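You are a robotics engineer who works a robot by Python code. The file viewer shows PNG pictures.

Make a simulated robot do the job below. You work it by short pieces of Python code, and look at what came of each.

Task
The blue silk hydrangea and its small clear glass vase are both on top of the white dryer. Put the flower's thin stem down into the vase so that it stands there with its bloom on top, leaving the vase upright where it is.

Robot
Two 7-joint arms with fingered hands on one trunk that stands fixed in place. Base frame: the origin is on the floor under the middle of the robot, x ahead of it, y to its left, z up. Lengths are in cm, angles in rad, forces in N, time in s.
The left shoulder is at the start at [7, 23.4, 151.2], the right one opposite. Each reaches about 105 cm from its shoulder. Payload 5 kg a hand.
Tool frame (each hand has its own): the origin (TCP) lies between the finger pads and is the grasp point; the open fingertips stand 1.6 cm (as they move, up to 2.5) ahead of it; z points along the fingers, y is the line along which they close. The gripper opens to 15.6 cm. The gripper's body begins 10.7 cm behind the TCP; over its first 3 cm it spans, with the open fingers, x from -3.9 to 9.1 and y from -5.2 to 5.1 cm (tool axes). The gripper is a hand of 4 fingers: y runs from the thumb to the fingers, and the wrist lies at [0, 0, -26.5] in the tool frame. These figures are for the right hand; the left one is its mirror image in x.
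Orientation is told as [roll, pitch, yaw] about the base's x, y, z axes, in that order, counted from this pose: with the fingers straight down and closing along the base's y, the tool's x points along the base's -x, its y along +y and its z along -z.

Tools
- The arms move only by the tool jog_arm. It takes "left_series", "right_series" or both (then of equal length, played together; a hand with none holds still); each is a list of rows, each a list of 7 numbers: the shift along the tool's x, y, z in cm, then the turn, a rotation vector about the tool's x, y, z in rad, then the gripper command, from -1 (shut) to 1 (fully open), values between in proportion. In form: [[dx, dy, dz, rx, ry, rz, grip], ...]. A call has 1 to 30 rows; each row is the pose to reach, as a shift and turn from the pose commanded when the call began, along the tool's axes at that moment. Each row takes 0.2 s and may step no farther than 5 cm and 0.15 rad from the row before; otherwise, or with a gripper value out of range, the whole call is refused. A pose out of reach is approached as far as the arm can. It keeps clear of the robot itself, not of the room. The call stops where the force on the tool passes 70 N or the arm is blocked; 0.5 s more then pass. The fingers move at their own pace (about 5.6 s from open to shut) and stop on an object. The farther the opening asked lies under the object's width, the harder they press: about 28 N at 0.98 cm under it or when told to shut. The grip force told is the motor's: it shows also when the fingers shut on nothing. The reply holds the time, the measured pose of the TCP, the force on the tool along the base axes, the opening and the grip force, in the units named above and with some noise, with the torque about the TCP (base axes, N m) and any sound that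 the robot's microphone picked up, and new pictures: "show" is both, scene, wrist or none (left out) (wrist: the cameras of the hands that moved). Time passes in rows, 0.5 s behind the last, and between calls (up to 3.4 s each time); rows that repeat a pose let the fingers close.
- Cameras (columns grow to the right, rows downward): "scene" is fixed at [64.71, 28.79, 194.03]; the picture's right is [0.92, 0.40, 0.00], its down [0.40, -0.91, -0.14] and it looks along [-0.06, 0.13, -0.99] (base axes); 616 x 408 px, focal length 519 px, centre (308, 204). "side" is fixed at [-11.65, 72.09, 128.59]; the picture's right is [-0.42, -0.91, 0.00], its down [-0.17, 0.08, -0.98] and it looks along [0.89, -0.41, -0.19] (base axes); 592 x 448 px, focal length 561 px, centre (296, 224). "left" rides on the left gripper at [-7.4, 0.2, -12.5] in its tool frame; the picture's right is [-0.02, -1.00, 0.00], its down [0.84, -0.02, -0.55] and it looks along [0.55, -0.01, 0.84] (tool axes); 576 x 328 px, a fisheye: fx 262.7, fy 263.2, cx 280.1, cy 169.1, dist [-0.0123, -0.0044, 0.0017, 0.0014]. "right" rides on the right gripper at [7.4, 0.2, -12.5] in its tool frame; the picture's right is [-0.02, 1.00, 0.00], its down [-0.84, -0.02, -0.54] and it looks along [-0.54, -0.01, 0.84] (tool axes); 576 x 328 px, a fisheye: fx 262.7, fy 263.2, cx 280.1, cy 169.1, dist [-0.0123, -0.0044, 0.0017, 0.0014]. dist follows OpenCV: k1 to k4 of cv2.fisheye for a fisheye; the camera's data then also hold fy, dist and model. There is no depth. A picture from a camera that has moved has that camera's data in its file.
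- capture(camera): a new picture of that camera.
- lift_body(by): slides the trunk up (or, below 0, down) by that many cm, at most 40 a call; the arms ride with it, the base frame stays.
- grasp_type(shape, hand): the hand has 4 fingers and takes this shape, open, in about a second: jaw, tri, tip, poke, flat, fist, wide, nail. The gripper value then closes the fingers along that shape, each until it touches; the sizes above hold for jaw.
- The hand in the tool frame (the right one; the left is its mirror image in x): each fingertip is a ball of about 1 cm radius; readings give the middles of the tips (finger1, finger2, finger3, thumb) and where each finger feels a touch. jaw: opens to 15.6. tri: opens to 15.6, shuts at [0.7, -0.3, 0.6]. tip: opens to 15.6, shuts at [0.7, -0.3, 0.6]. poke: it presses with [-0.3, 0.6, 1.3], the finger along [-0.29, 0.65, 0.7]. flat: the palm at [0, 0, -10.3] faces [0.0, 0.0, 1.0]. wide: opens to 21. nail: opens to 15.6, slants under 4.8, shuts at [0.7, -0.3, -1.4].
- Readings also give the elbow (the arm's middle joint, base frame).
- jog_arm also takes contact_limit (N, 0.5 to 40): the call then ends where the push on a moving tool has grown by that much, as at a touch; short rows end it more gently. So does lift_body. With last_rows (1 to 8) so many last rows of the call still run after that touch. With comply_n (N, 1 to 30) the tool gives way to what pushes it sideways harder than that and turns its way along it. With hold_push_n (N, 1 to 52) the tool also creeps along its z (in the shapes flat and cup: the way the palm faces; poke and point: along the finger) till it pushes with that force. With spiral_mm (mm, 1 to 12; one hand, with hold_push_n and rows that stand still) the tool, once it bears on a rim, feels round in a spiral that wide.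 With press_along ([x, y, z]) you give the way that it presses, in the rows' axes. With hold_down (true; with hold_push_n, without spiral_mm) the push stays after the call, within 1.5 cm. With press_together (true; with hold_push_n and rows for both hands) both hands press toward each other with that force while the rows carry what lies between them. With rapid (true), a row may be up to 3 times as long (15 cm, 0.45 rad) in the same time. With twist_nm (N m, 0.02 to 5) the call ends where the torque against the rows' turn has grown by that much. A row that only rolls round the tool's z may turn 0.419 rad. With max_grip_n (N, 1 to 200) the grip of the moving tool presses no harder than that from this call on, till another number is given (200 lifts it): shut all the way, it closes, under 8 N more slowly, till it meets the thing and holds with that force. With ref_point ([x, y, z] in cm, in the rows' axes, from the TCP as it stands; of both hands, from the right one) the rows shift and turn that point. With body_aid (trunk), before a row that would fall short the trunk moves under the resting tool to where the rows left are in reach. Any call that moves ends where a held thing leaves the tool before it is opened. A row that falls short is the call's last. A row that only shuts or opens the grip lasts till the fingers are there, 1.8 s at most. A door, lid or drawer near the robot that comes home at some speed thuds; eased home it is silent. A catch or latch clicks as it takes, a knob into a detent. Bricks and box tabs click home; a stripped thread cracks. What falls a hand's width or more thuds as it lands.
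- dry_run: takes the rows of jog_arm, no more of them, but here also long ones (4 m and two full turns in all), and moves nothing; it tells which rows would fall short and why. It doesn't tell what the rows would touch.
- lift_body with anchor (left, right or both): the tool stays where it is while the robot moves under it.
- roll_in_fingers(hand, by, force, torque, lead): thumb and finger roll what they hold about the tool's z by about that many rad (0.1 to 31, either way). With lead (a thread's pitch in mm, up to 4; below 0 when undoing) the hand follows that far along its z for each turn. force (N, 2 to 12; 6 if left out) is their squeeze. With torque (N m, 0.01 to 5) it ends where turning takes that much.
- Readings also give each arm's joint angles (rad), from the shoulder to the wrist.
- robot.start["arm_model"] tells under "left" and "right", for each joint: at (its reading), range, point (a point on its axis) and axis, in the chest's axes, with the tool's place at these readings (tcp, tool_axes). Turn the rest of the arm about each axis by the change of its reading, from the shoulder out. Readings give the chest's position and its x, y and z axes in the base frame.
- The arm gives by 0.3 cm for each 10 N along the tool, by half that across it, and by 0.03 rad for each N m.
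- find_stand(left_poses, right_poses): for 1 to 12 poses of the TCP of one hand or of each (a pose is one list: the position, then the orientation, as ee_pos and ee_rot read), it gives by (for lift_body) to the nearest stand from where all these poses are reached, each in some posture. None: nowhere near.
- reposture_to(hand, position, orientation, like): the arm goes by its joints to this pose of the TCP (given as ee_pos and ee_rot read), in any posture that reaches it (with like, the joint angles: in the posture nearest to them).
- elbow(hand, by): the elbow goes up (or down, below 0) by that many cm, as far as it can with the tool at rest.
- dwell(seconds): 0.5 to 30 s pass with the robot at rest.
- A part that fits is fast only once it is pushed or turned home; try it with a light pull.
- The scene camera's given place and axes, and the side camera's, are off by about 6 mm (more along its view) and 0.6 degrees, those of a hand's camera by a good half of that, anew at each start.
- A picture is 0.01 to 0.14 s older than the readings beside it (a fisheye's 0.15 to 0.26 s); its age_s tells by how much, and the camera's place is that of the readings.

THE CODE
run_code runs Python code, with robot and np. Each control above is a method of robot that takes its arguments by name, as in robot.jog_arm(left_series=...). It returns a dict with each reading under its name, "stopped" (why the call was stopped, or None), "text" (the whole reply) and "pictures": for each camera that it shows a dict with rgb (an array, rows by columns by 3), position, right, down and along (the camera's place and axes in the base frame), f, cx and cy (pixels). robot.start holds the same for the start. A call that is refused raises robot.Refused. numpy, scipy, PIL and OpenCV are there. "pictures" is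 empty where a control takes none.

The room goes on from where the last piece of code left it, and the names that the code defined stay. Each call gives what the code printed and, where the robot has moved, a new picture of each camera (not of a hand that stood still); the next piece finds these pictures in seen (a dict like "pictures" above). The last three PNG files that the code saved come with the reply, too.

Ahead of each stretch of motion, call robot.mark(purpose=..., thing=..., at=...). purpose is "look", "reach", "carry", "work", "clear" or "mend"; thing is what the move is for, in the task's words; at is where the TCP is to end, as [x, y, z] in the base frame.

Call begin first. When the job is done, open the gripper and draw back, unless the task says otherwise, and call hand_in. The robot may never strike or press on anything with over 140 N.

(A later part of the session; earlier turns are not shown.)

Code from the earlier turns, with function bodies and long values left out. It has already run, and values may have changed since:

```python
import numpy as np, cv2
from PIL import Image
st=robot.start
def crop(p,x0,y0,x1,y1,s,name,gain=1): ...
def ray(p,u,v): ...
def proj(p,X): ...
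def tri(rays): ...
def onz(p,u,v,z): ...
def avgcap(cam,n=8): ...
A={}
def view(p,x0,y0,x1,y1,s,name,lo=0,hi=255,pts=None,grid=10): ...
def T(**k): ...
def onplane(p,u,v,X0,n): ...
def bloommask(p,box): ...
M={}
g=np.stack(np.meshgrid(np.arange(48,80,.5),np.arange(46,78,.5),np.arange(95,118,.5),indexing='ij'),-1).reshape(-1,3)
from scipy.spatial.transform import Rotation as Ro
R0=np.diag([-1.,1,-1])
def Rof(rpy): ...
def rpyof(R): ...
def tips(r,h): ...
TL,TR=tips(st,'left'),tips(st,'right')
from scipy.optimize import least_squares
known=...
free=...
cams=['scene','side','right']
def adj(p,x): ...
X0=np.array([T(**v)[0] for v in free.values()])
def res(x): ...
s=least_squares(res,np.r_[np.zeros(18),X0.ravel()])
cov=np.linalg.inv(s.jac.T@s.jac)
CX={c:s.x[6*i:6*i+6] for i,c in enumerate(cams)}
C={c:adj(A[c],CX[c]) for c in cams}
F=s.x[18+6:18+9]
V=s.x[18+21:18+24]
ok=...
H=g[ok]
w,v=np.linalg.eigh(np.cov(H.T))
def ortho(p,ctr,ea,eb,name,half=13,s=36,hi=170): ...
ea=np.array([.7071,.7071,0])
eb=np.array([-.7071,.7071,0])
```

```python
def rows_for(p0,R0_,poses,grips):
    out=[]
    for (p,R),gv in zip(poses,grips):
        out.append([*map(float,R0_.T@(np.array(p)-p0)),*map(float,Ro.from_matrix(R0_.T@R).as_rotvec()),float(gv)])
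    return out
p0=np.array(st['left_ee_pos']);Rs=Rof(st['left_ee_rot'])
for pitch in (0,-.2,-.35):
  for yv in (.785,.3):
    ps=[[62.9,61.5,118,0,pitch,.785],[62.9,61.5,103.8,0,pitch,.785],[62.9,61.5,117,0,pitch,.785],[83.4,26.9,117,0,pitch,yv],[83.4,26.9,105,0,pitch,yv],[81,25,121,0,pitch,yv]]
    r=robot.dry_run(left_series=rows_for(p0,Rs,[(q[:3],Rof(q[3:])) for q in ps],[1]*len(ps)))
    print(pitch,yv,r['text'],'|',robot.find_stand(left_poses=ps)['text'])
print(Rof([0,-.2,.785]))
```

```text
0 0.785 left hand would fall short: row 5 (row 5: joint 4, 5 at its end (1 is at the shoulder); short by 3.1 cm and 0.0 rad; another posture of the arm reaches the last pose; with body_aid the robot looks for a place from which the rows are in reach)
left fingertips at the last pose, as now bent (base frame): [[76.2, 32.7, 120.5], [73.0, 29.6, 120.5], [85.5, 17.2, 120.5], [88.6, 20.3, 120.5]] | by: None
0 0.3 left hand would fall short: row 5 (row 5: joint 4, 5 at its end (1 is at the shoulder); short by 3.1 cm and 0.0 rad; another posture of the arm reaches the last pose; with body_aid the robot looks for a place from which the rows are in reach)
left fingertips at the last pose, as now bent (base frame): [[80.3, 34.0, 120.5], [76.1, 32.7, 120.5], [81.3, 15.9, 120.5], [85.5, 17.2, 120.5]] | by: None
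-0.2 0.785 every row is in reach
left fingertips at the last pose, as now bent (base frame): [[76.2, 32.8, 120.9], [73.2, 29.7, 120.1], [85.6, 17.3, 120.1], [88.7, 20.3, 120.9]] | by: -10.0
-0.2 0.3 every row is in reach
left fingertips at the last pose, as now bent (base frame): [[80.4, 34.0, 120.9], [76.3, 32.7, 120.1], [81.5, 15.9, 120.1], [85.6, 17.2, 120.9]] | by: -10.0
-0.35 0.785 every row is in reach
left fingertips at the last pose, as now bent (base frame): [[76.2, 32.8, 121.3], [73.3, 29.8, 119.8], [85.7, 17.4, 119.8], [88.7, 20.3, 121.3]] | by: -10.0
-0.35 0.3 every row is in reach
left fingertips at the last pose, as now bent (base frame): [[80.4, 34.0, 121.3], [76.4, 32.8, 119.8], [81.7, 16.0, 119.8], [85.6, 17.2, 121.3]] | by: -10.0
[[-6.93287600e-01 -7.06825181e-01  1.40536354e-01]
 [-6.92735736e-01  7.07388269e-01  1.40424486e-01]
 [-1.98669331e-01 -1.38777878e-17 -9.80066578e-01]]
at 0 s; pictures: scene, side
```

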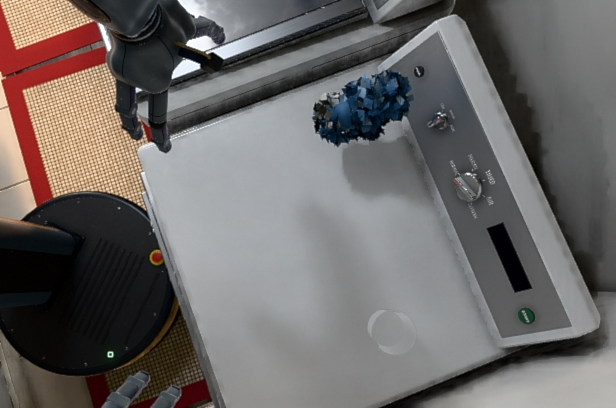

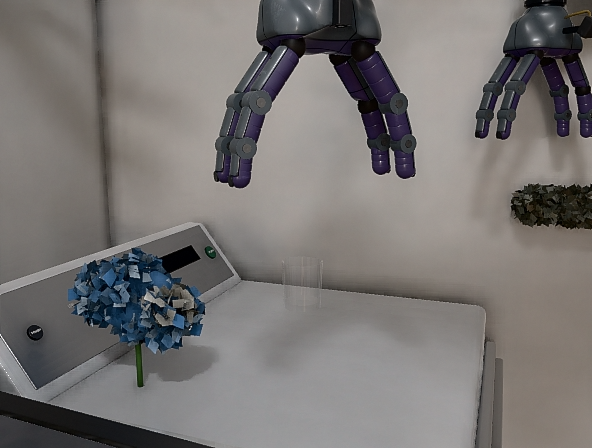

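```python
from scipy.spatial.transform import Slerp
cmd={'p':p0.copy(),'R':Rs.copy(),'g':1.0}
def ease(n):
    t=np.arange(1,n+1)/n;return t*t*(3-2*t)
def line(p1,R1,n,g1=None,lin=False):
    p,R,g_=cmd['p'],cmd['R'],cmd['g'];g1=g_ if g1 is None else g1
    rv=Ro.from_matrix(R.T@R1).as_rotvec();S=np.arange(1,n+1)/n if lin else ease(n)
    return [(p+(np.array(p1)-p)*s_,R@Ro.from_rotvec(rv*s_).as_matrix()) for s_ in S],[g_+(g1-g_)*s_ for s_ in S]
def go(poses,grips,**k):
    r=robot.jog_arm(left_series=rows_for(cmd['p'],cmd['R'],poses,grips),**k)
    if r['stopped']: cmd['p']=np.array(r['left_ee_pos']);cmd['R']=Rof(r['left_ee_rot'])
    else: cmd['p'],cmd['R']=np.array(poses[-1][0]),poses[-1][1]
    cmd['g']=grips[-1]
    print('\n'.join(l for l in r['text'].split('\n') if not l.startswith(('right_','chest axes'))));return r
RG=Rof([0,-.35,.785]);G=np.array([62.85,61.25,104.0])
pre=G-14*RG[:,2]
robot.mark(purpose='reach',thing='blue silk hydrangea',at=G.tolist())
r=go(*line(pre,RG,11))
```

```text
t: 2.7
left_ee_pos: [59.23, 57.9, 117.21]
left_ee_rot: [-0.006, -0.35, 0.793]
left_ft_force: [0.4, -0.4, 0.0]
left_wrist_torque: [0.04, -0.02, -0.02]
left_finger_gap: 15.59
left_gripper_force: 0.1
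left_shape: jaw
left_fingertips: [[-2.17, 8.87, 0.61], [2.19, 8.85, 0.54], [2.25, -8.77, 0.62], [-2.22, -8.81, 0.55]]
left_joint angles: [0.234, 1.461, -0.311, 1.62, -1.957, 1.278, -0.648]
left_elbow: [11.11, 58.07, 147.08]
left joints allow a turn about the tool's z of: [2.269, -4.189]
trunk travel left (down, up): [-89.8, 4.2]
chest position: [0.0, 0.0, 151.3]
at 3 s; pictures: scene, left, side
```

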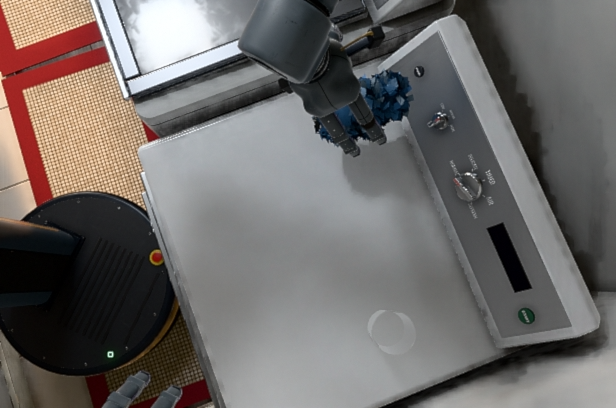

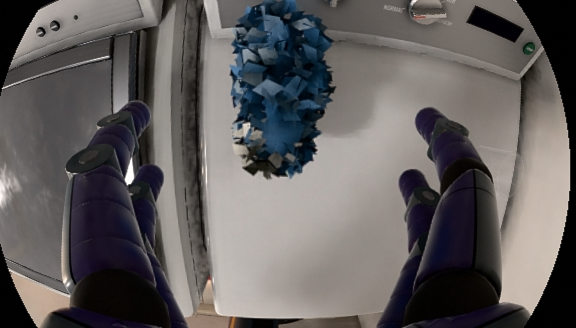

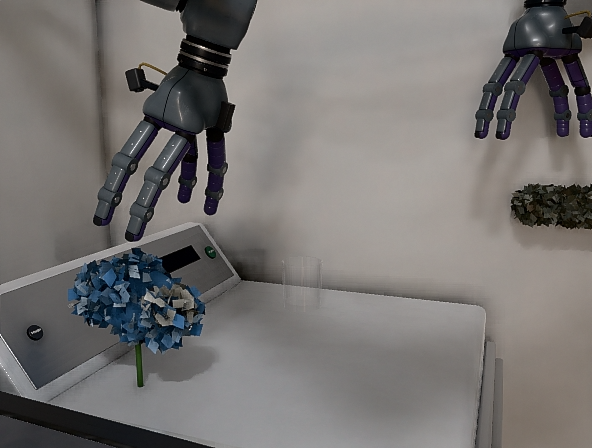

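```python
L1,_=avgcap('left',5)
print(proj(L1,tips(r,'left')).round(1),proj(L1,[[104.76,39,99.15],[86.44,56.87,99.45],V]).round(1))
ortho(L1,[F[0],F[1],104.5],ea,eb,'a.png')
view(L1,0,0,576,328,2,'b.png',0,170,pts=np.r_[proj(L1,tips(r,'left')),proj(L1,[[104.76,39,99.15],[86.44,56.87,99.45],V,G])],grid=20)
```

```text
[[132.1 117.1]
 [147.1 178.1]
 [408.5 183.1]
 [427.7 122.9]] [[526.6  49.9]
 [423.8  10.2]
 [508.1 175.9]]
at 3 s; pictures: a.png, b.png
```

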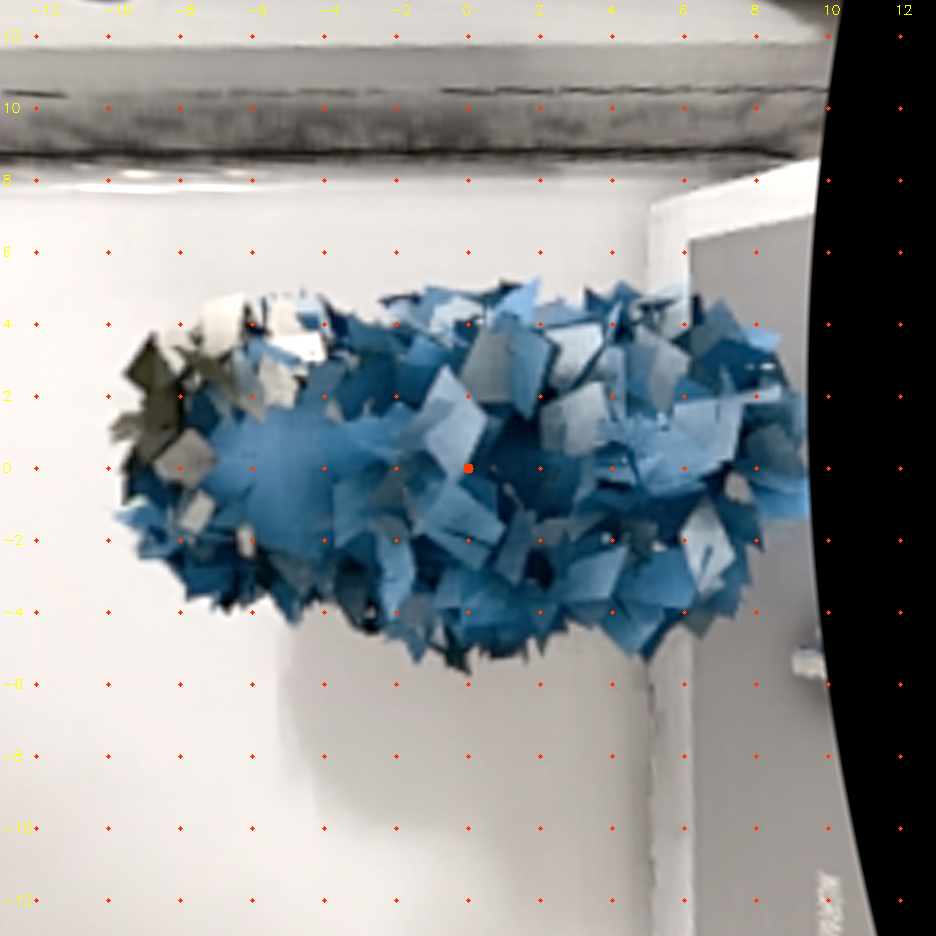

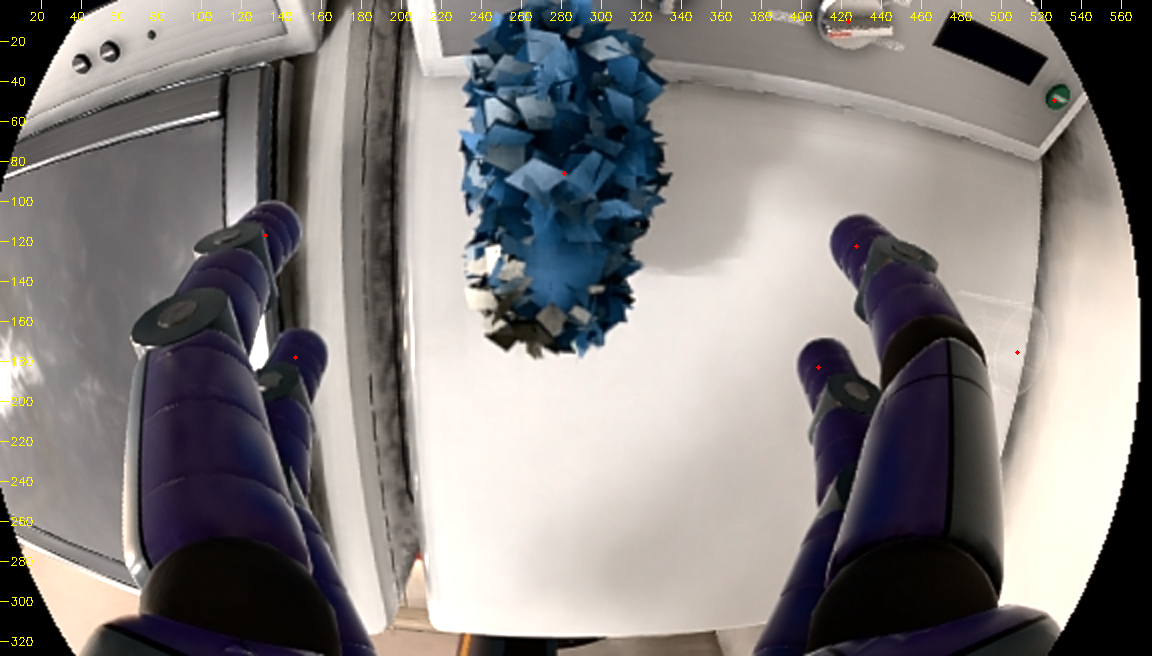

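```python
G=np.array([62.85,61.3,103.6])
robot.mark(purpose='reach',thing='blue silk hydrangea',at=G.tolist())
r=go(*line(G,RG,9,g1=.8))
S2,_=avgcap('side',3);R2,_=avgcap('right',3)
view(S2,40,180,240,400,4,'a.png',0,200)
view(R2,480,70,576,200,7,'b.png',0,200)
```

```text
t: 5.0
left_ee_pos: [62.71, 61.26, 103.82]
left_ee_rot: [-0.007, -0.345, 0.792]
left_ft_force: [0.2, 0.0, 3.8]
left_wrist_torque: [-0.26, -0.04, 0.01]
left_finger_gap: 13.98
left_gripper_force: 0.0
left_shape: jaw
left_fingertips: [[-2.19, 8.02, 0.69], [2.27, 7.94, 0.71], [2.27, -8.16, 0.47], [-2.14, -7.95, 0.76]]
left_touch: [-, -, [2.56, -5.88, -6.36], -]
left_joint angles: [0.335, 1.162, -0.424, 1.306, -2.168, 1.155, -0.798]
left_elbow: [14.62, 55.22, 137.62]
left joints allow a turn about the tool's z of: [2.269, -4.189]
trunk travel left (down, up): [-89.8, 4.2]
chest position: [-0.09, 0.03, 151.29]
at 5 s; pictures: scene, left, side, a.png, b.png
```

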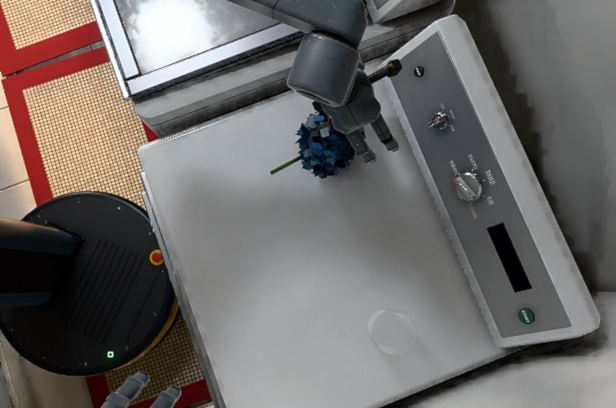

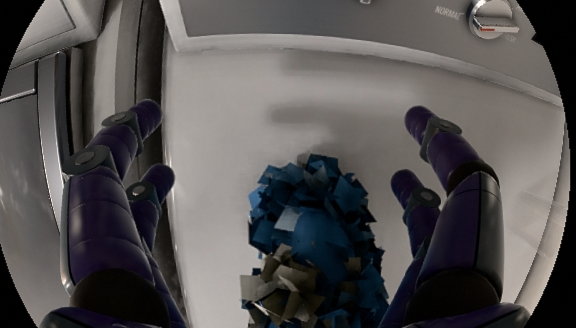

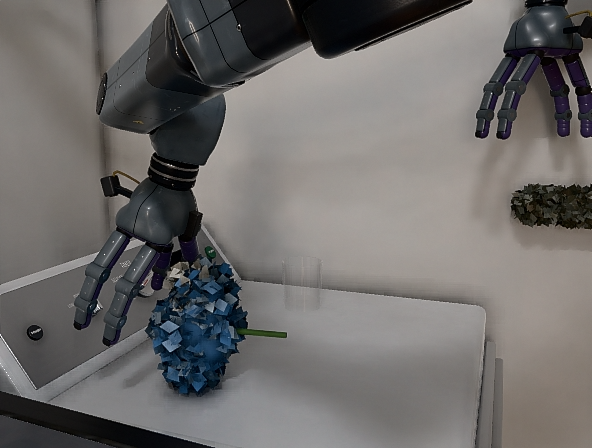

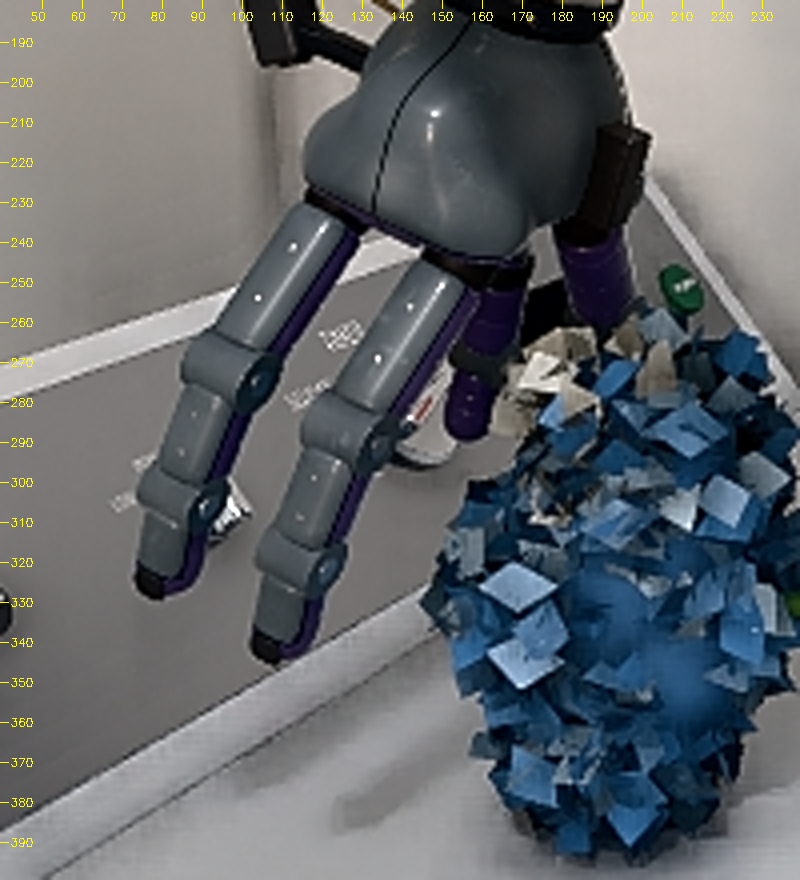

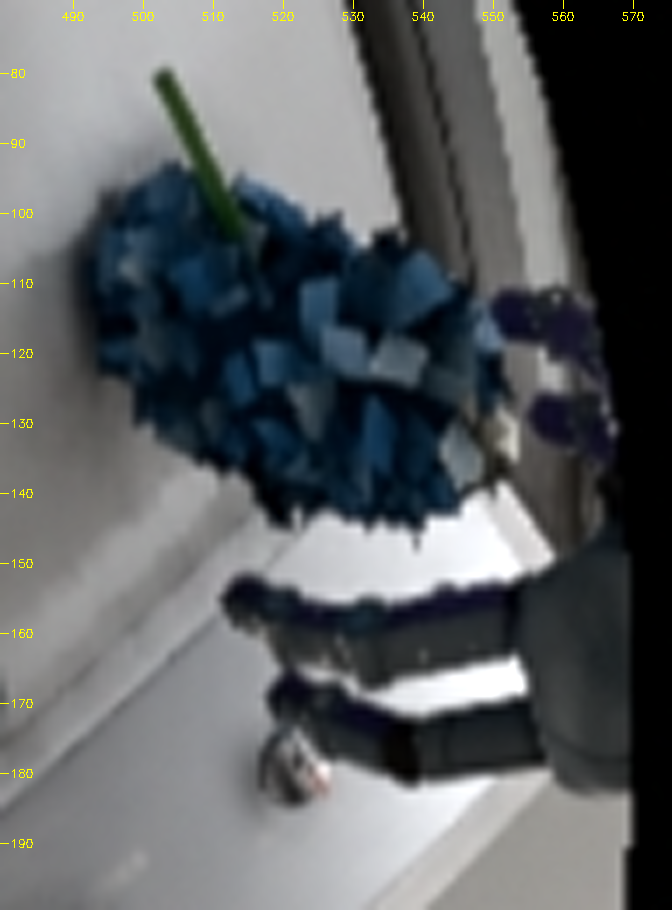

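```python
B={}
for c in ['scene','side','right','left']:
    B[c],rr=avgcap(c,5)
print({k:v for k,v in rr.items() if k!='pictures'})
print(np.abs(B['side']['frgb']-S2['frgb'])[240:400,140:300].mean(),np.abs(B['side']['frgb']-seen['side']['rgb'])[240:400,140:300].mean())
view(B['side'],130,235,300,405,6,'a.png',0,170)
view(B['scene'],260,85,410,195,7,'b.png',0,150)
view(B['left'],200,120,440,328,4,'c.png',0,120)
```

```text
{'stopped': None, 'text': 'taken', 'taken': ''}
0.4471935763888892 0.6676223958333335
at 5 s; pictures: a.png, b.png, c.png
```

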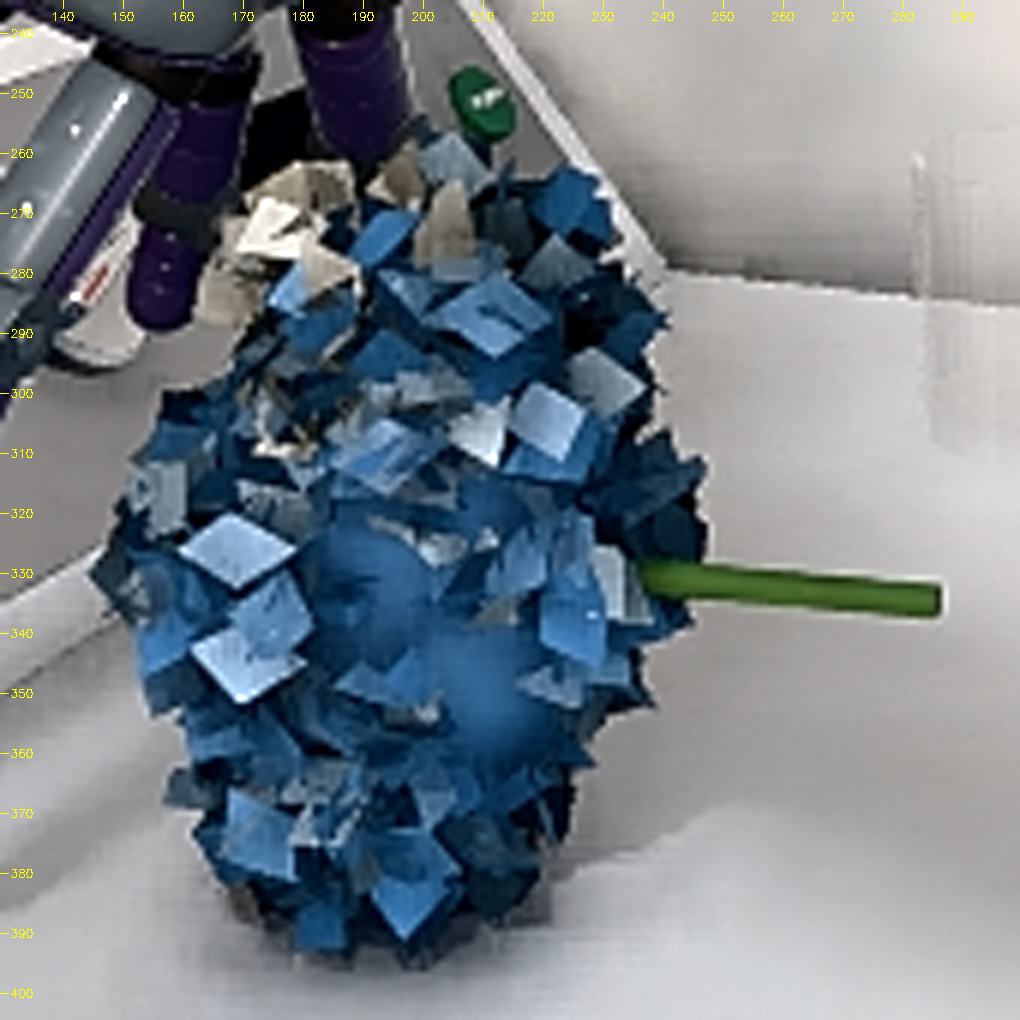

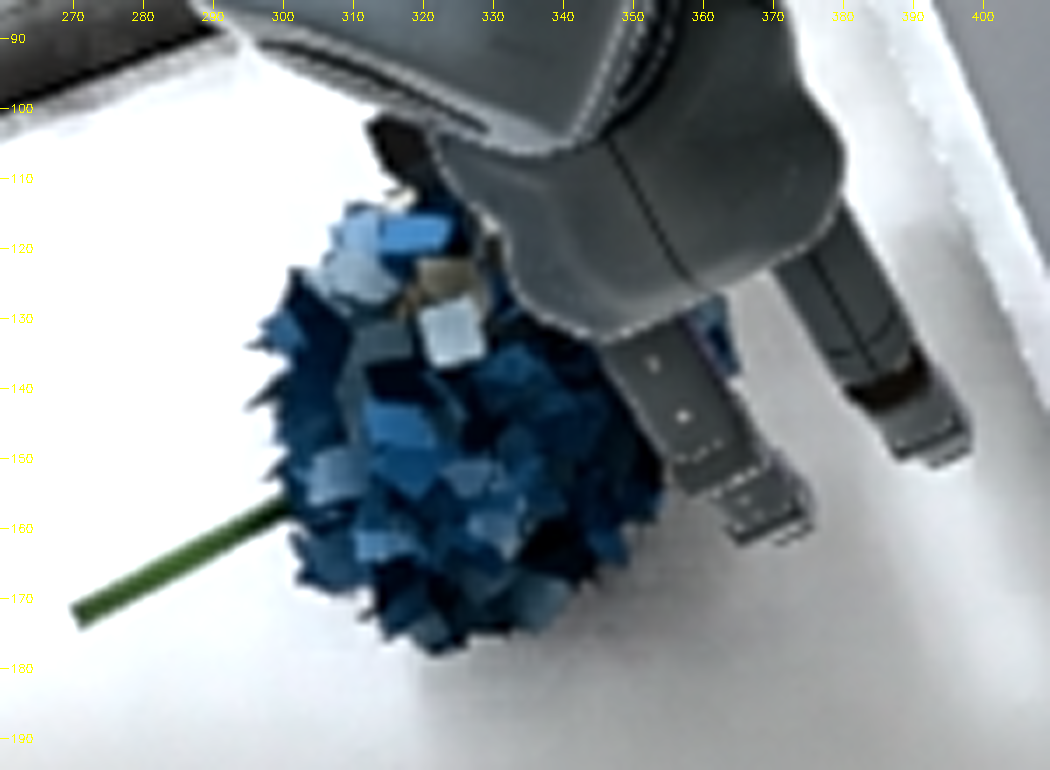

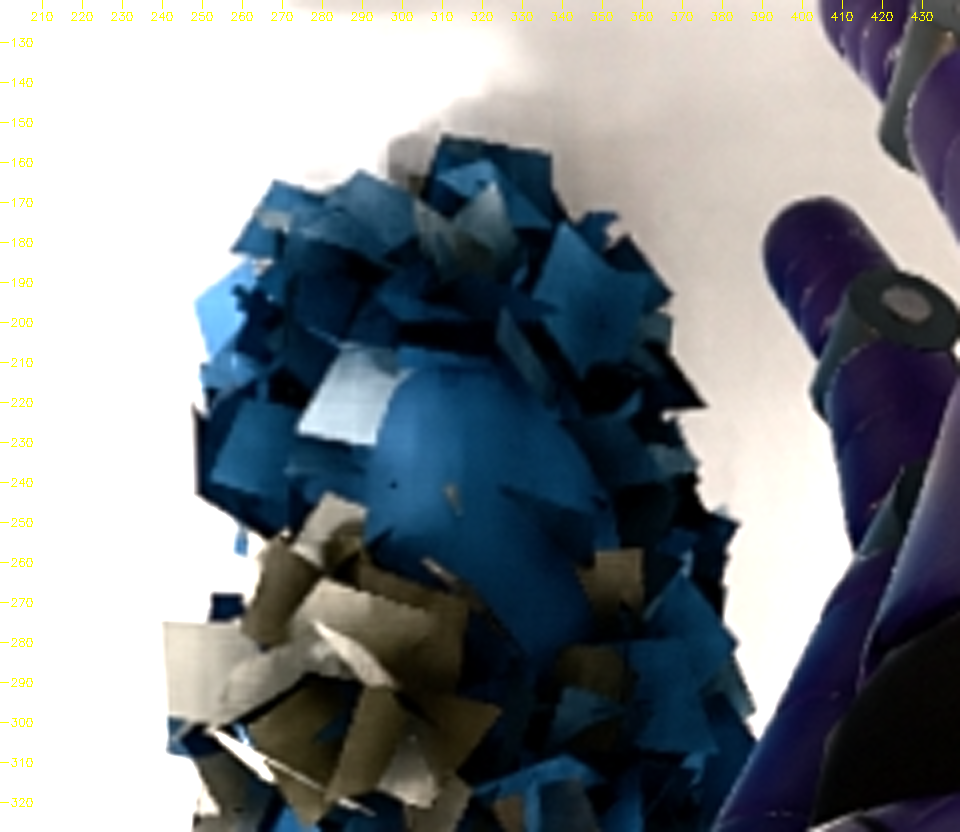

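```python
def cal(c,p): return adj(p,CX[c]) if c in CX else p
D={c:cal(c,B[c]) for c in B}
def TT(Dd,**k):
    X,e=tri([ray(Dd[c],*uv) for c,uv in k.items()]);return X.round(2),e
tip=TT(D,side=(286.2,334.5),scene=(270.6,172.4),right=(502.8,79.8));print('tip',tip)
def linedir(Dd,**k):
    N=[]
    for c,(a,b) in k.items():
        n=np.cross(ray(Dd[c],*a)[1],ray(Dd[c],*b)[1]);N.append(n/np.linalg.norm(n))
    u,s_,vt=np.linalg.svd(np.array(N));return vt[-1],s_
d,s_=linedir(D,side=((286,334.5),(238,330.7)),scene=((270.6,172.4),(300,157.2)),right=((502.8,79.8),(513,103)));print(d,s_)
tp=np.array(r['left_ee_pos'])+Rof(r['left_ee_rot'])@np.array([2.56,-5.88,-6.36]);print('touch',tp)
polys2={'side':[(145,330),(150,313),(157,300),(167,296),(162,286),(165,273),(177,261),(190,262),(200,253),(212,262),(228,263),(240,287),(238,305),(247,311),(245,338),(238,352),(228,362),(222,380),(215,388),(200,396),(180,393),(168,385),(157,368),(154,352)],
'right':[(492,106),(496,97),(504,93),(515,94),(527,100),(537,102),(550,113),(553,133),(545,142),(539,147),(520,145),(512,137),(500,131),(493,121)],
'scene':[(295,134),(301,123),(309,113),(320,108),(345,108),(364,128),(364,140),(354,159),(348,166),(338,174),(322,178),(312,172),(302,166),(295,143)]}
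g2=np.stack(np.meshgrid(np.arange(45,72,.5),np.arange(42,70,.5),np.arange(90,114,.5),indexing='ij'),-1).reshape(-1,3)
ok=np.ones(len(g2),bool)
for c in polys2:
    m=np.zeros(B[c]['rgb'].shape[:2],np.uint8);cv2.fillPoly(m,[np.array(polys2[c])],1);m=cv2.dilate(m,np.ones((3,3)))
    uv=proj(D[c],g2).round().astype(int);h,w=m.shape
    ok&=m[uv[:,1].clip(0,h-1),uv[:,0].clip(0,w-1)]>0
H2=g2[ok];print(H2.mean(0),H2.min(0),H2.max(0))
d=d*np.sign(d[0]);e2=np.cross([0,0,1],d);e2/=np.linalg.norm(e2);e3=np.cross(d,e2)
Rf=np.stack([d,e2,e3],1);tip=tip[0]
print('hull in flower frame',((H2-tip)@Rf).min(0),((H2-tip)@Rf).max(0),'touch',(tp-tip)@Rf)
print({c:proj(D[c],tp).round(1) for c in D})
rr=robot.dwell(seconds=.5);print(rr['text'])
```

```text
tip (array([ 51.82,  44.3 , 100.39]), [0.08, 0.12, 0.08])
[-0.62302833 -0.78197346  0.01879409] [1.39531601 1.02618533 0.00607638]
touch [ 63.65050671  53.90557084 108.9780441 ]
[ 59.58816651  54.12194307 100.25053454] [53.5 47.  90. ] [ 65.5  61.  111. ]
hull in flower frame [  5.44850761  -6.43839562 -10.16299041] [20.22190033  7.2961578  10.81573349] touch [14.72063773 -3.26717657  8.86627113]
{'scene': array([[353.8, 139.1]]), 'side': array([[188.4, 258.1]]), 'right': array([[538.4, 154.9]]), 'left': array([[404.3, 276.3]])}
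t: 5.5
left_ee_pos: [62.64, 61.16, 103.78]
left_ee_rot: [-0.003, -0.348, 0.79]
left_ft_force: [-0.2, 0.0, 1.7]
left_mean force: [-0.31, -0.57, 3.05]
left_wrist_torque: [-0.17, 0.01, 0.0]
left_finger_gap: 14.13
left_gripper_force: 0.1
left_shape: jaw
left_fingertips: [[-2.19, 8.02, 0.69], [2.27, 7.94, 0.71], [2.2, -8.14, 0.64], [-2.14, -7.95, 0.76]]
left_touch: [-, -, [2.54, -5.66, -6.54], -]
left_joint angles: [0.335, 1.161, -0.426, 1.306, -2.171, 1.157, -0.796]
left_elbow: [14.78, 54.97, 137.82]
right_ee_pos: [53.4, 0.66, 126.78]
right_ee_rot: [0.0, -0.001, 0.002]
right_ft_force: [0.0, 0.8, -0.1]
right_mean force: [-0.24, -0.01, -0.24]
right_wrist_torque: [0.04, -0.02, -0.04]
right_finger_gap: 15.59
right_gripper_force: 0.1
right_shape: jaw
right_fingertips: [[2.25, 8.76, 0.62], [-2.22, 8.68, 0.6], [-2.26, -8.71, 0.61], [2.13, -8.6, 0.59]]
right_joint angles: [2.553, 0.063, -2.416, 1.951, 2.566, -0.846, -0.55]
right_elbow: [28.6, -23.44, 179.03]
trunk travel left (down, up): [-89.8, 4.2]
chest position: [-0.06, 0.03, 151.29]
chest axes: [[1.0, 0.0, 0.0001], [0.0, 1.0, 0.0], [-0.0001, 0.0, 1.0]]
at 5 s; pictures: scene, side
```

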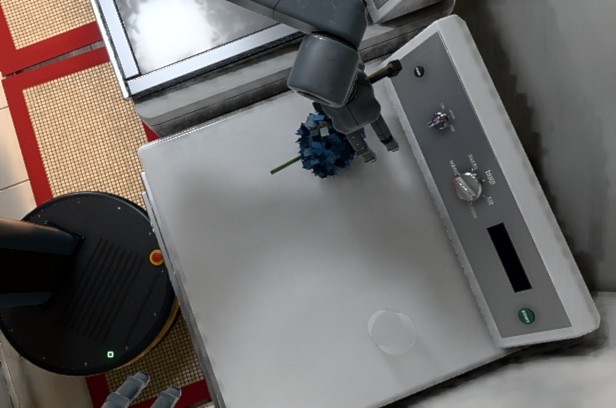

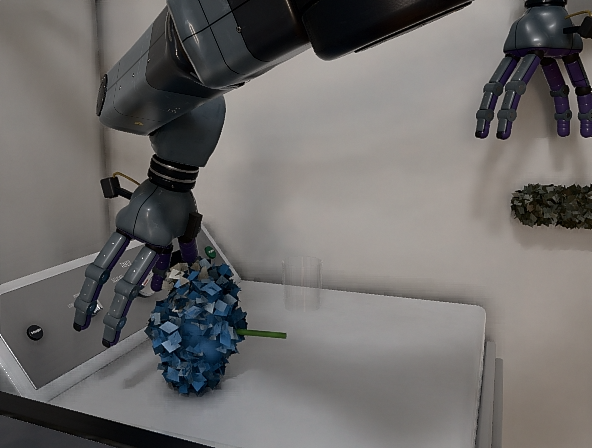

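```python
Q=(H2-tip)@Rf
for z in np.arange(-10,11,2.):
    s_=Q[np.abs(Q[:,2]-z)<.5]
    if len(s_):print(z,s_[:,:2].min(0).round(1),s_[:,:2].max(0).round(1),s_[:,:2].mean(0).round(1))
ctr=tip+12.5*d
ortho(D['right'],tip+10*d,-e2,e3,'a.png',hi=150)
ortho(D['scene'],ctr+7*e3,d,e2,'b.png',hi=150)
ortho(D['left'],ctr+2*d,e2,e3,'c.png',hi=130)
```

```text
-10.0 [11.8 -3.4] [19.   0.9] [15.4 -1.3]
-8.0 [ 9.3 -4.2] [19.8  4.4] [14.1 -0.3]
-6.0 [ 8.3 -5. ] [20.1  6.4] [13.7  0. ]
-4.0 [ 7.1 -5.6] [20.2  7.3] [13.2  0. ]
-2.0 [ 6. -6.] [20.2  7.3] [12.8  0.1]
0.0 [ 5.8 -6.2] [19.8  7.1] [12.6  0.2]
2.0 [ 5.5 -6.1] [19.1  6.4] [12.3  0.1]
4.0 [ 6.  -6.4] [18.  6.] [11.7  0. ]
6.0 [ 5.6 -6.4] [17.6  5.4] [11.3  0. ]
8.0 [ 6.  -5.7] [16.   4.6] [10.9  0.3]
10.0 [ 6.7 -2.1] [12.6  2.7] [10.3  1. ]
at 5 s; pictures: a.png, b.png, c.png
```

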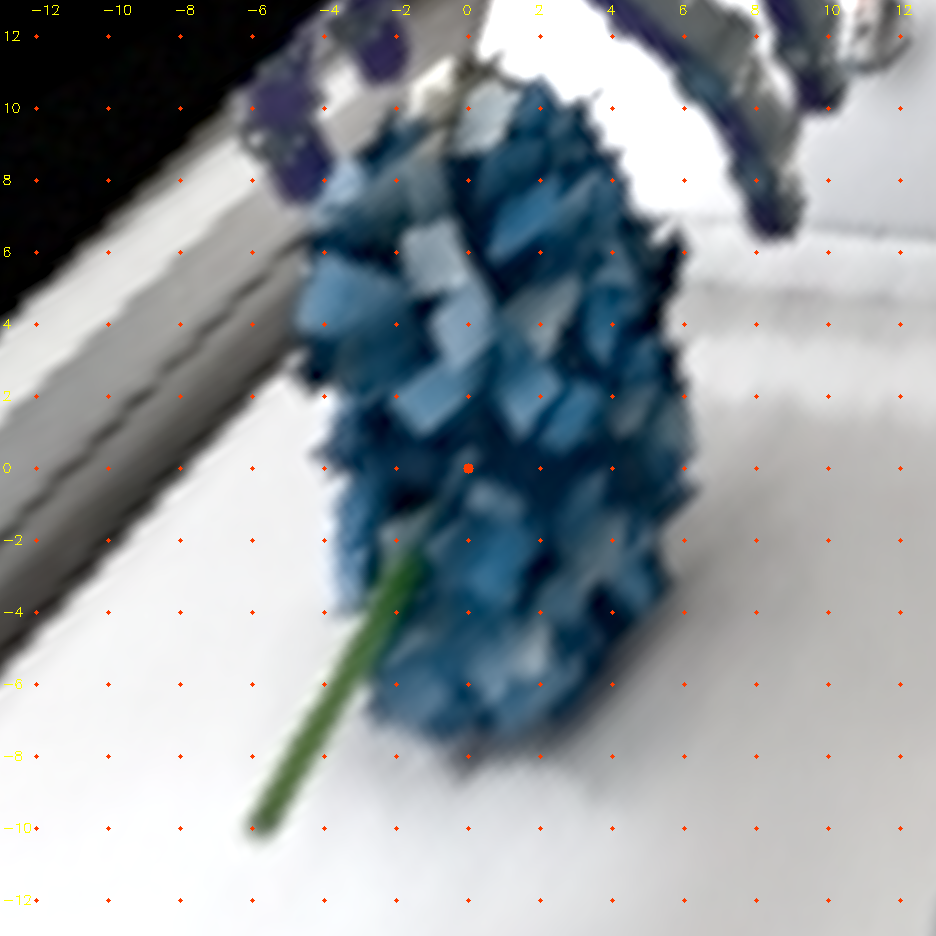

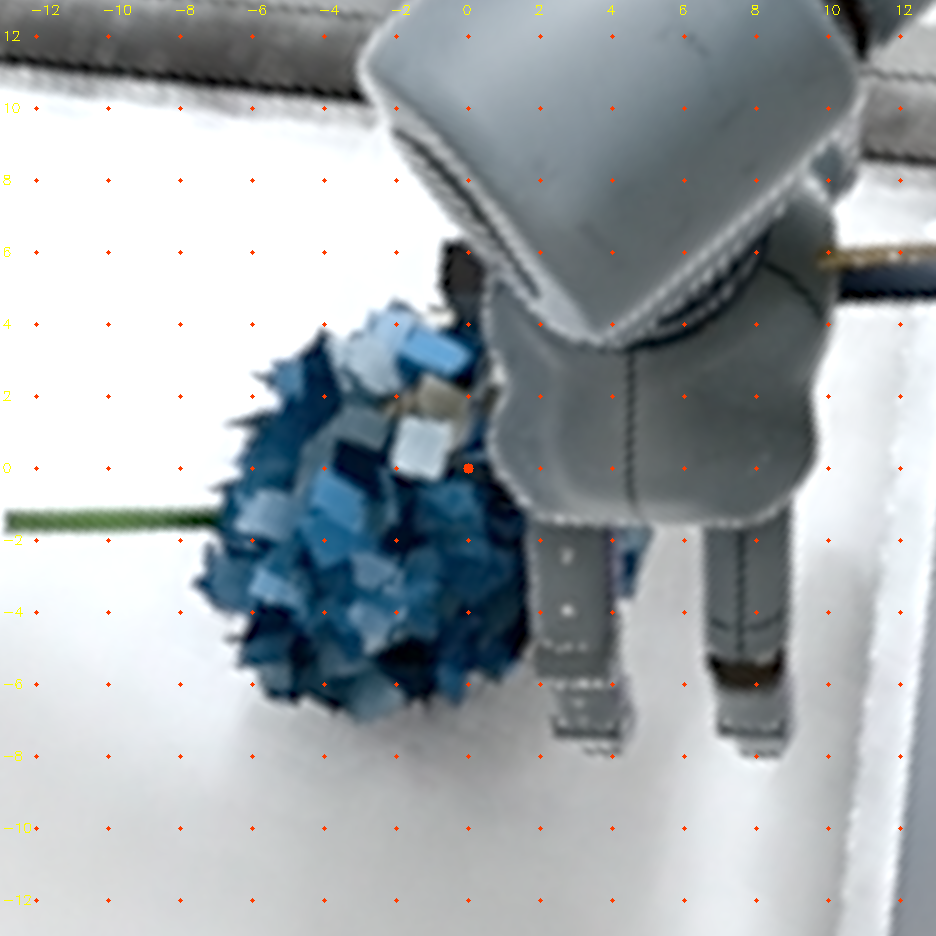

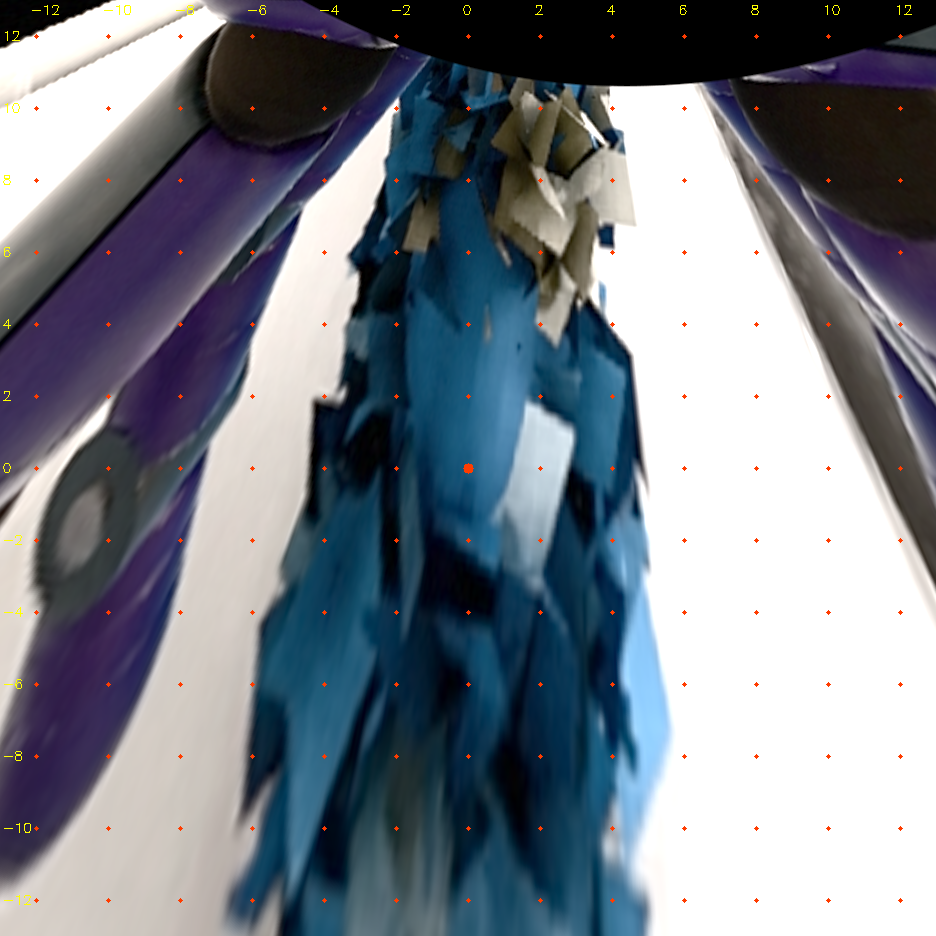

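```python
yawf=np.arctan2(d[1],d[0]);dh=np.array([np.cos(yawf),np.sin(yawf),0]);Rb=np.stack([dh,e2,[0,0,1]],1)
ctr=tip+12.5*dh;ctr[2]=100.3;print(yawf,ctr)
def handpts(gap=15.6):
    k=(gap-15.6)/2
    ch=np.array([[3.7,-11],[7.4+.45*k,-6],[8.6+.8*k,-2],[8.8+k,.6]])
    P_=np.concatenate([np.linspace(ch[i],ch[i+1],8) for i in range(3)])
    pts=[[sx*2.2,sy*y,z] for sx in(-1,1) for sy in(-1,1) for y,z in P_]
    pts+=[[x,y,-11.4] for x in np.linspace(-3.3,3.3,5) for y in np.linspace(-4,4,5)]+[[-7.4,0,-12],[-8.5,0,-12]]
    return np.array(pts)
def clear(p,R,c,Rb,half,gap=15.6):
    q=np.abs((p+handpts(gap)@R.T-c)@Rb)-half
    return (np.linalg.norm(np.maximum(q,0),axis=1)+np.minimum(q.max(1),0)).min()-1.15
def bez(P_,s_):
    P_=[np.array(p,float) for p in P_]
    while len(P_)>1:P_=[a+(b-a)*s_ for a,b in zip(P_,P_[1:])]
    return P_[0]
def rint(Ra,Rb_,s_): return Ra@Ro.from_rotvec(Ro.from_matrix(Ra.T@Rb_).as_rotvec()*s_).as_matrix()
def sm(t): t=np.clip(t,0,1);return t*t*(3-2*t)
RG2=Rof([0,.15,yawf]);G2=ctr+[0,0,4.2];pre2=G2+[0,0,5.5]
pc=cmd['p'];n=12
poses=[(bez([pc,pc+[0,0,5]-1.5*eb,pre2+[0,0,1.5],pre2],s_),rint(cmd['R'],RG2,sm((t-.15)/.85))) for s_,t in zip(ease(n),np.arange(1,n+1)/n)]
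for hw in(3.4,5):
    print(hw,round(clear(pc,cmd['R'],ctr,Rb,[6.8,hw,8.7],14),2),[round(clear(p,R,ctr,Rb,[6.8,hw,8.7],min(15.6,14+.5*i)),1) for i,(p,R) in enumerate(poses)],round(clear(G2,RG2,ctr,Rb,[6.8,hw,8.7]),1))
RV=Rof([0,.15-np.pi/2,0])
more=[(G2,RG2),(G2+[0,0,8],RG2),(np.array([67,44,118]),rint(RG2,RV,.4)),(np.array([74,34,118]),rint(RG2,RV,.75)),(np.array([79.2,26.9,117]),RV),(np.array([79.2,26.9,105.5]),RV),(np.array([65,26.9,112]),RV)]
print(robot.dry_run(left_series=rows_for(cmd['p'],cmd['R'],poses+more,[1]*19))['text'])
```

```text
0.8980472964082296 [ 59.60922984  54.07639496 100.3       ]
3.4 -0.47 [np.float64(-0.3), np.float64(0.5), np.float64(1.3), np.float64(2.3), np.float64(3.1), np.float64(3.6), np.float64(3.9), np.float64(4.1), np.float64(4.2), np.float64(4.2), np.float64(4.2), np.float64(4.2)] 2.7
5 -1.59 [np.float64(-1.4), np.float64(-1.0), np.float64(-0.2), np.float64(0.8), np.float64(1.6), np.float64(2.0), np.float64(2.3), np.float64(2.5), np.float64(2.7), np.float64(2.7), np.float64(2.6), np.float64(2.6)] 1.5
left hand would fall short: row 17 (row 17: joint 5 at its end (1 is at the shoulder); short by 7.9 cm and 0.401 rad; another posture of the arm reaches the last pose; with body_aid the robot looks for a place from which the rows are in reach)
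left fingertips at the last pose, as now bent (base frame): [[65.8, 34.8, 114.2], [65.2, 34.8, 109.8], [65.1, 18.7, 109.8], [65.9, 18.8, 114.2]]
at 5 s; pictures: scene, side
```

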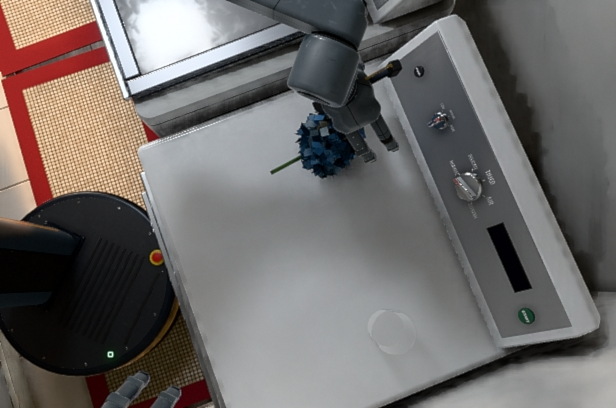

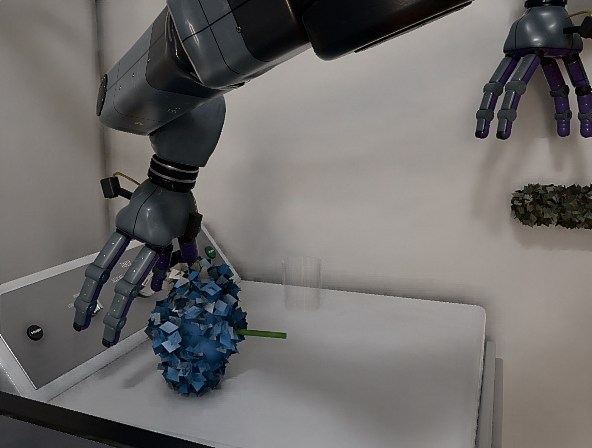

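```python
VC=np.array([83.4,26.85,100.9])
def carry(th,yv,n=16,lag=.2):
    Rg=Rof([0,th,yawf]);off=Rg.T@(ctr-G2);out=[(pre2,Rg),(G2,Rg),(G2+[0,0,5],Rg)]
    for t in np.arange(1,n+1)/n:
        R=Rof([0,th-np.pi/2*sm((t-lag)/(1-lag)),yawf+(yv-yawf)*sm(t/(1-lag))])
        c=bez([ctr+[0,0,5],ctr+[0,0,20],VC+[-8,10,17],VC+[0,0,16]],t);out.append((c-R@off,R))
    out.append((VC+[0,0,4.5]-R@off,R));out.append((VC+[0,0,10]-R@off-12*R[:,2],R));return out
for th in(.15,.35,.55):
    for yv in(.6,.3,0,-.3,-.55,-.8):
        ps=carry(th,yv);t=robot.dry_run(left_series=rows_for(cmd['p'],cmd['R'],ps,[1]*len(ps)))
        print(th,yv,t['text'].split('\n')[0][:170])
print({k:v for k,v in t.items() if k!='pictures'})
```

```text
0.15 0.6 left hand would fall short: row 17, 18, 19, 20, 21 (row 17: the arm would meet the other arm; short by 1.5 cm and 0.052 rad; another posture of the arm reaches the last p
0.15 0.3 left hand would fall short: row 16, 17, 18, 19, 20, 21 (row 16: joint 3, 5 at its end (1 is at the shoulder); short by 0.4 cm and 0.035 rad; another posture of the arm re
0.15 0 every row is in reach
0.15 -0.3 every row is in reach
0.15 -0.55 left hand would fall short: row 19, 20, 21 (row 19: joint 7 at its end (1 is at the shoulder); short by 0.5 cm and 0.0 rad; another posture of the arm reaches the last po
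0.15 -0.8 left hand would fall short: row 17, 18, 19, 20, 21 (row 17: joint 7 at its end (1 is at the shoulder); short by 0.7 cm and 0.035 rad; another posture of the arm reaches t
0.35 0.6 left hand would fall short: row 18, 19, 20, 21 (row 18: the arm would meet the other arm; short by 2.6 cm and 0.07 rad; the last pose is in reach with the trunk moved by 
0.35 0.3 left hand would fall short: row 21 (row 21: the arm would meet the other arm; short by 11.1 cm and 0.0 rad; another posture of the arm reaches the last pose; with body_ai
0.35 0 every row is in reach
0.35 -0.3 every row is in reach
0.35 -0.55 left hand would fall short: row 20 (row 20: joint 7 at its end (1 is at the shoulder); short by 0.6 cm and 0.0 rad; another posture of the arm reaches the last pose; with
0.35 -0.8 left hand would fall short: row 20, 21 (row 20: joint 7 at its end (1 is at the shoulder); short by 8.8 cm and 0.0 rad; another posture of the arm reaches the last pose; 
0.55 0.6 left hand would fall short: row 19, 20, 21 (row 19: the arm would meet the other arm; short by 1.8 cm and 0.017 rad; the last pose is in reach with the trunk moved by -30
0.55 0.3 every row is in reach
0.55 0 every row is in reach
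0.55 -0.3 every row is in reach
0.55 -0.55 every row is in reach
0.55 -0.8 every row is in reach
{'stopped': None, 'text': 'every row is in reach\nleft fingertips at the last pose, as now bent (base frame): [[80.1, 41.5, 118.8], [78.5, 43.1, 115.0], [66.9, 32.0, 115.1], [68.7, 30.3, 118.8]]', 'every row is in reach': '', 'left fingertips at the last pose, as now bent (base frame)': [[80.1, 41.5, 118.8], [78.5, 43.1, 115.0], [66.9, 32.0, 115.1], [68.7, 30.3, 118.8]]}
at 5 s; pictures: scene, side
```

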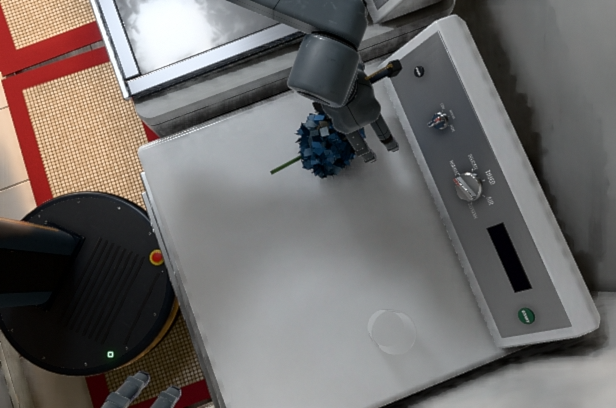

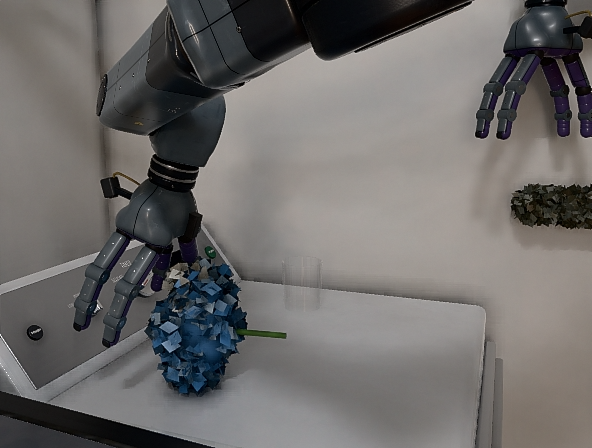

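```python
TH=.35
RG2=Rof([0,TH,yawf]);pre2=G2+[0,0,5.0];n=14
poses=[(bez([pc,pc+[0,0,5]-1.5*eb,pre2+[0,0,1.5],pre2],s_),rint(cmd['R'],RG2,sm((t-.15)/.85))) for s_,t in zip(ease(n),np.arange(1,n+1)/n)]
cl=[round(float(clear(p,R,ctr,Rb,[6.8,4.2,8.7],min(15.6,14+.5*i))),1) for i,(p,R) in enumerate(poses)];print(cl,clear(G2,RG2,ctr,Rb,[6.8,4.2,8.7]))
assert min(cl[4:])>1
robot.mark(purpose='mend',thing='blue silk hydrangea',at=G2.tolist())
r=go(poses,[1.]*n)
```

```text
[-0.8, -0.4, 0.3, 1.0, 1.8, 2.4, 2.8, 3.0, 3.2, 3.4, 3.4, 3.4, 3.4, 3.4] 1.6001635283689093
t: 8.8
left_ee_pos: [59.34, 54.05, 109.47]
left_ee_rot: [-0.002, 0.35, 0.895]
left_ft_force: [0.3, 0.0, 0.8]
left_wrist_torque: [0.0, 0.03, 0.01]
left_finger_gap: 15.61
left_gripper_force: 0.1
left_shape: jaw
left_fingertips: [[-2.17, 8.81, 0.61], [2.18, 8.77, 0.64], [2.23, -8.83, 0.67], [-2.12, -8.8, 0.7]]
left_joint angles: [0.733, 0.937, -0.469, 0.85, -1.958, 1.819, -0.991]
left_elbow: [23.86, 50.55, 136.73]
left joints allow a turn about the tool's z of: [1.92, -4.014]
trunk travel left (down, up): [-89.8, 4.2]
chest position: [0.11, -0.07, 151.28]
at 9 s; pictures: scene, left, side
```

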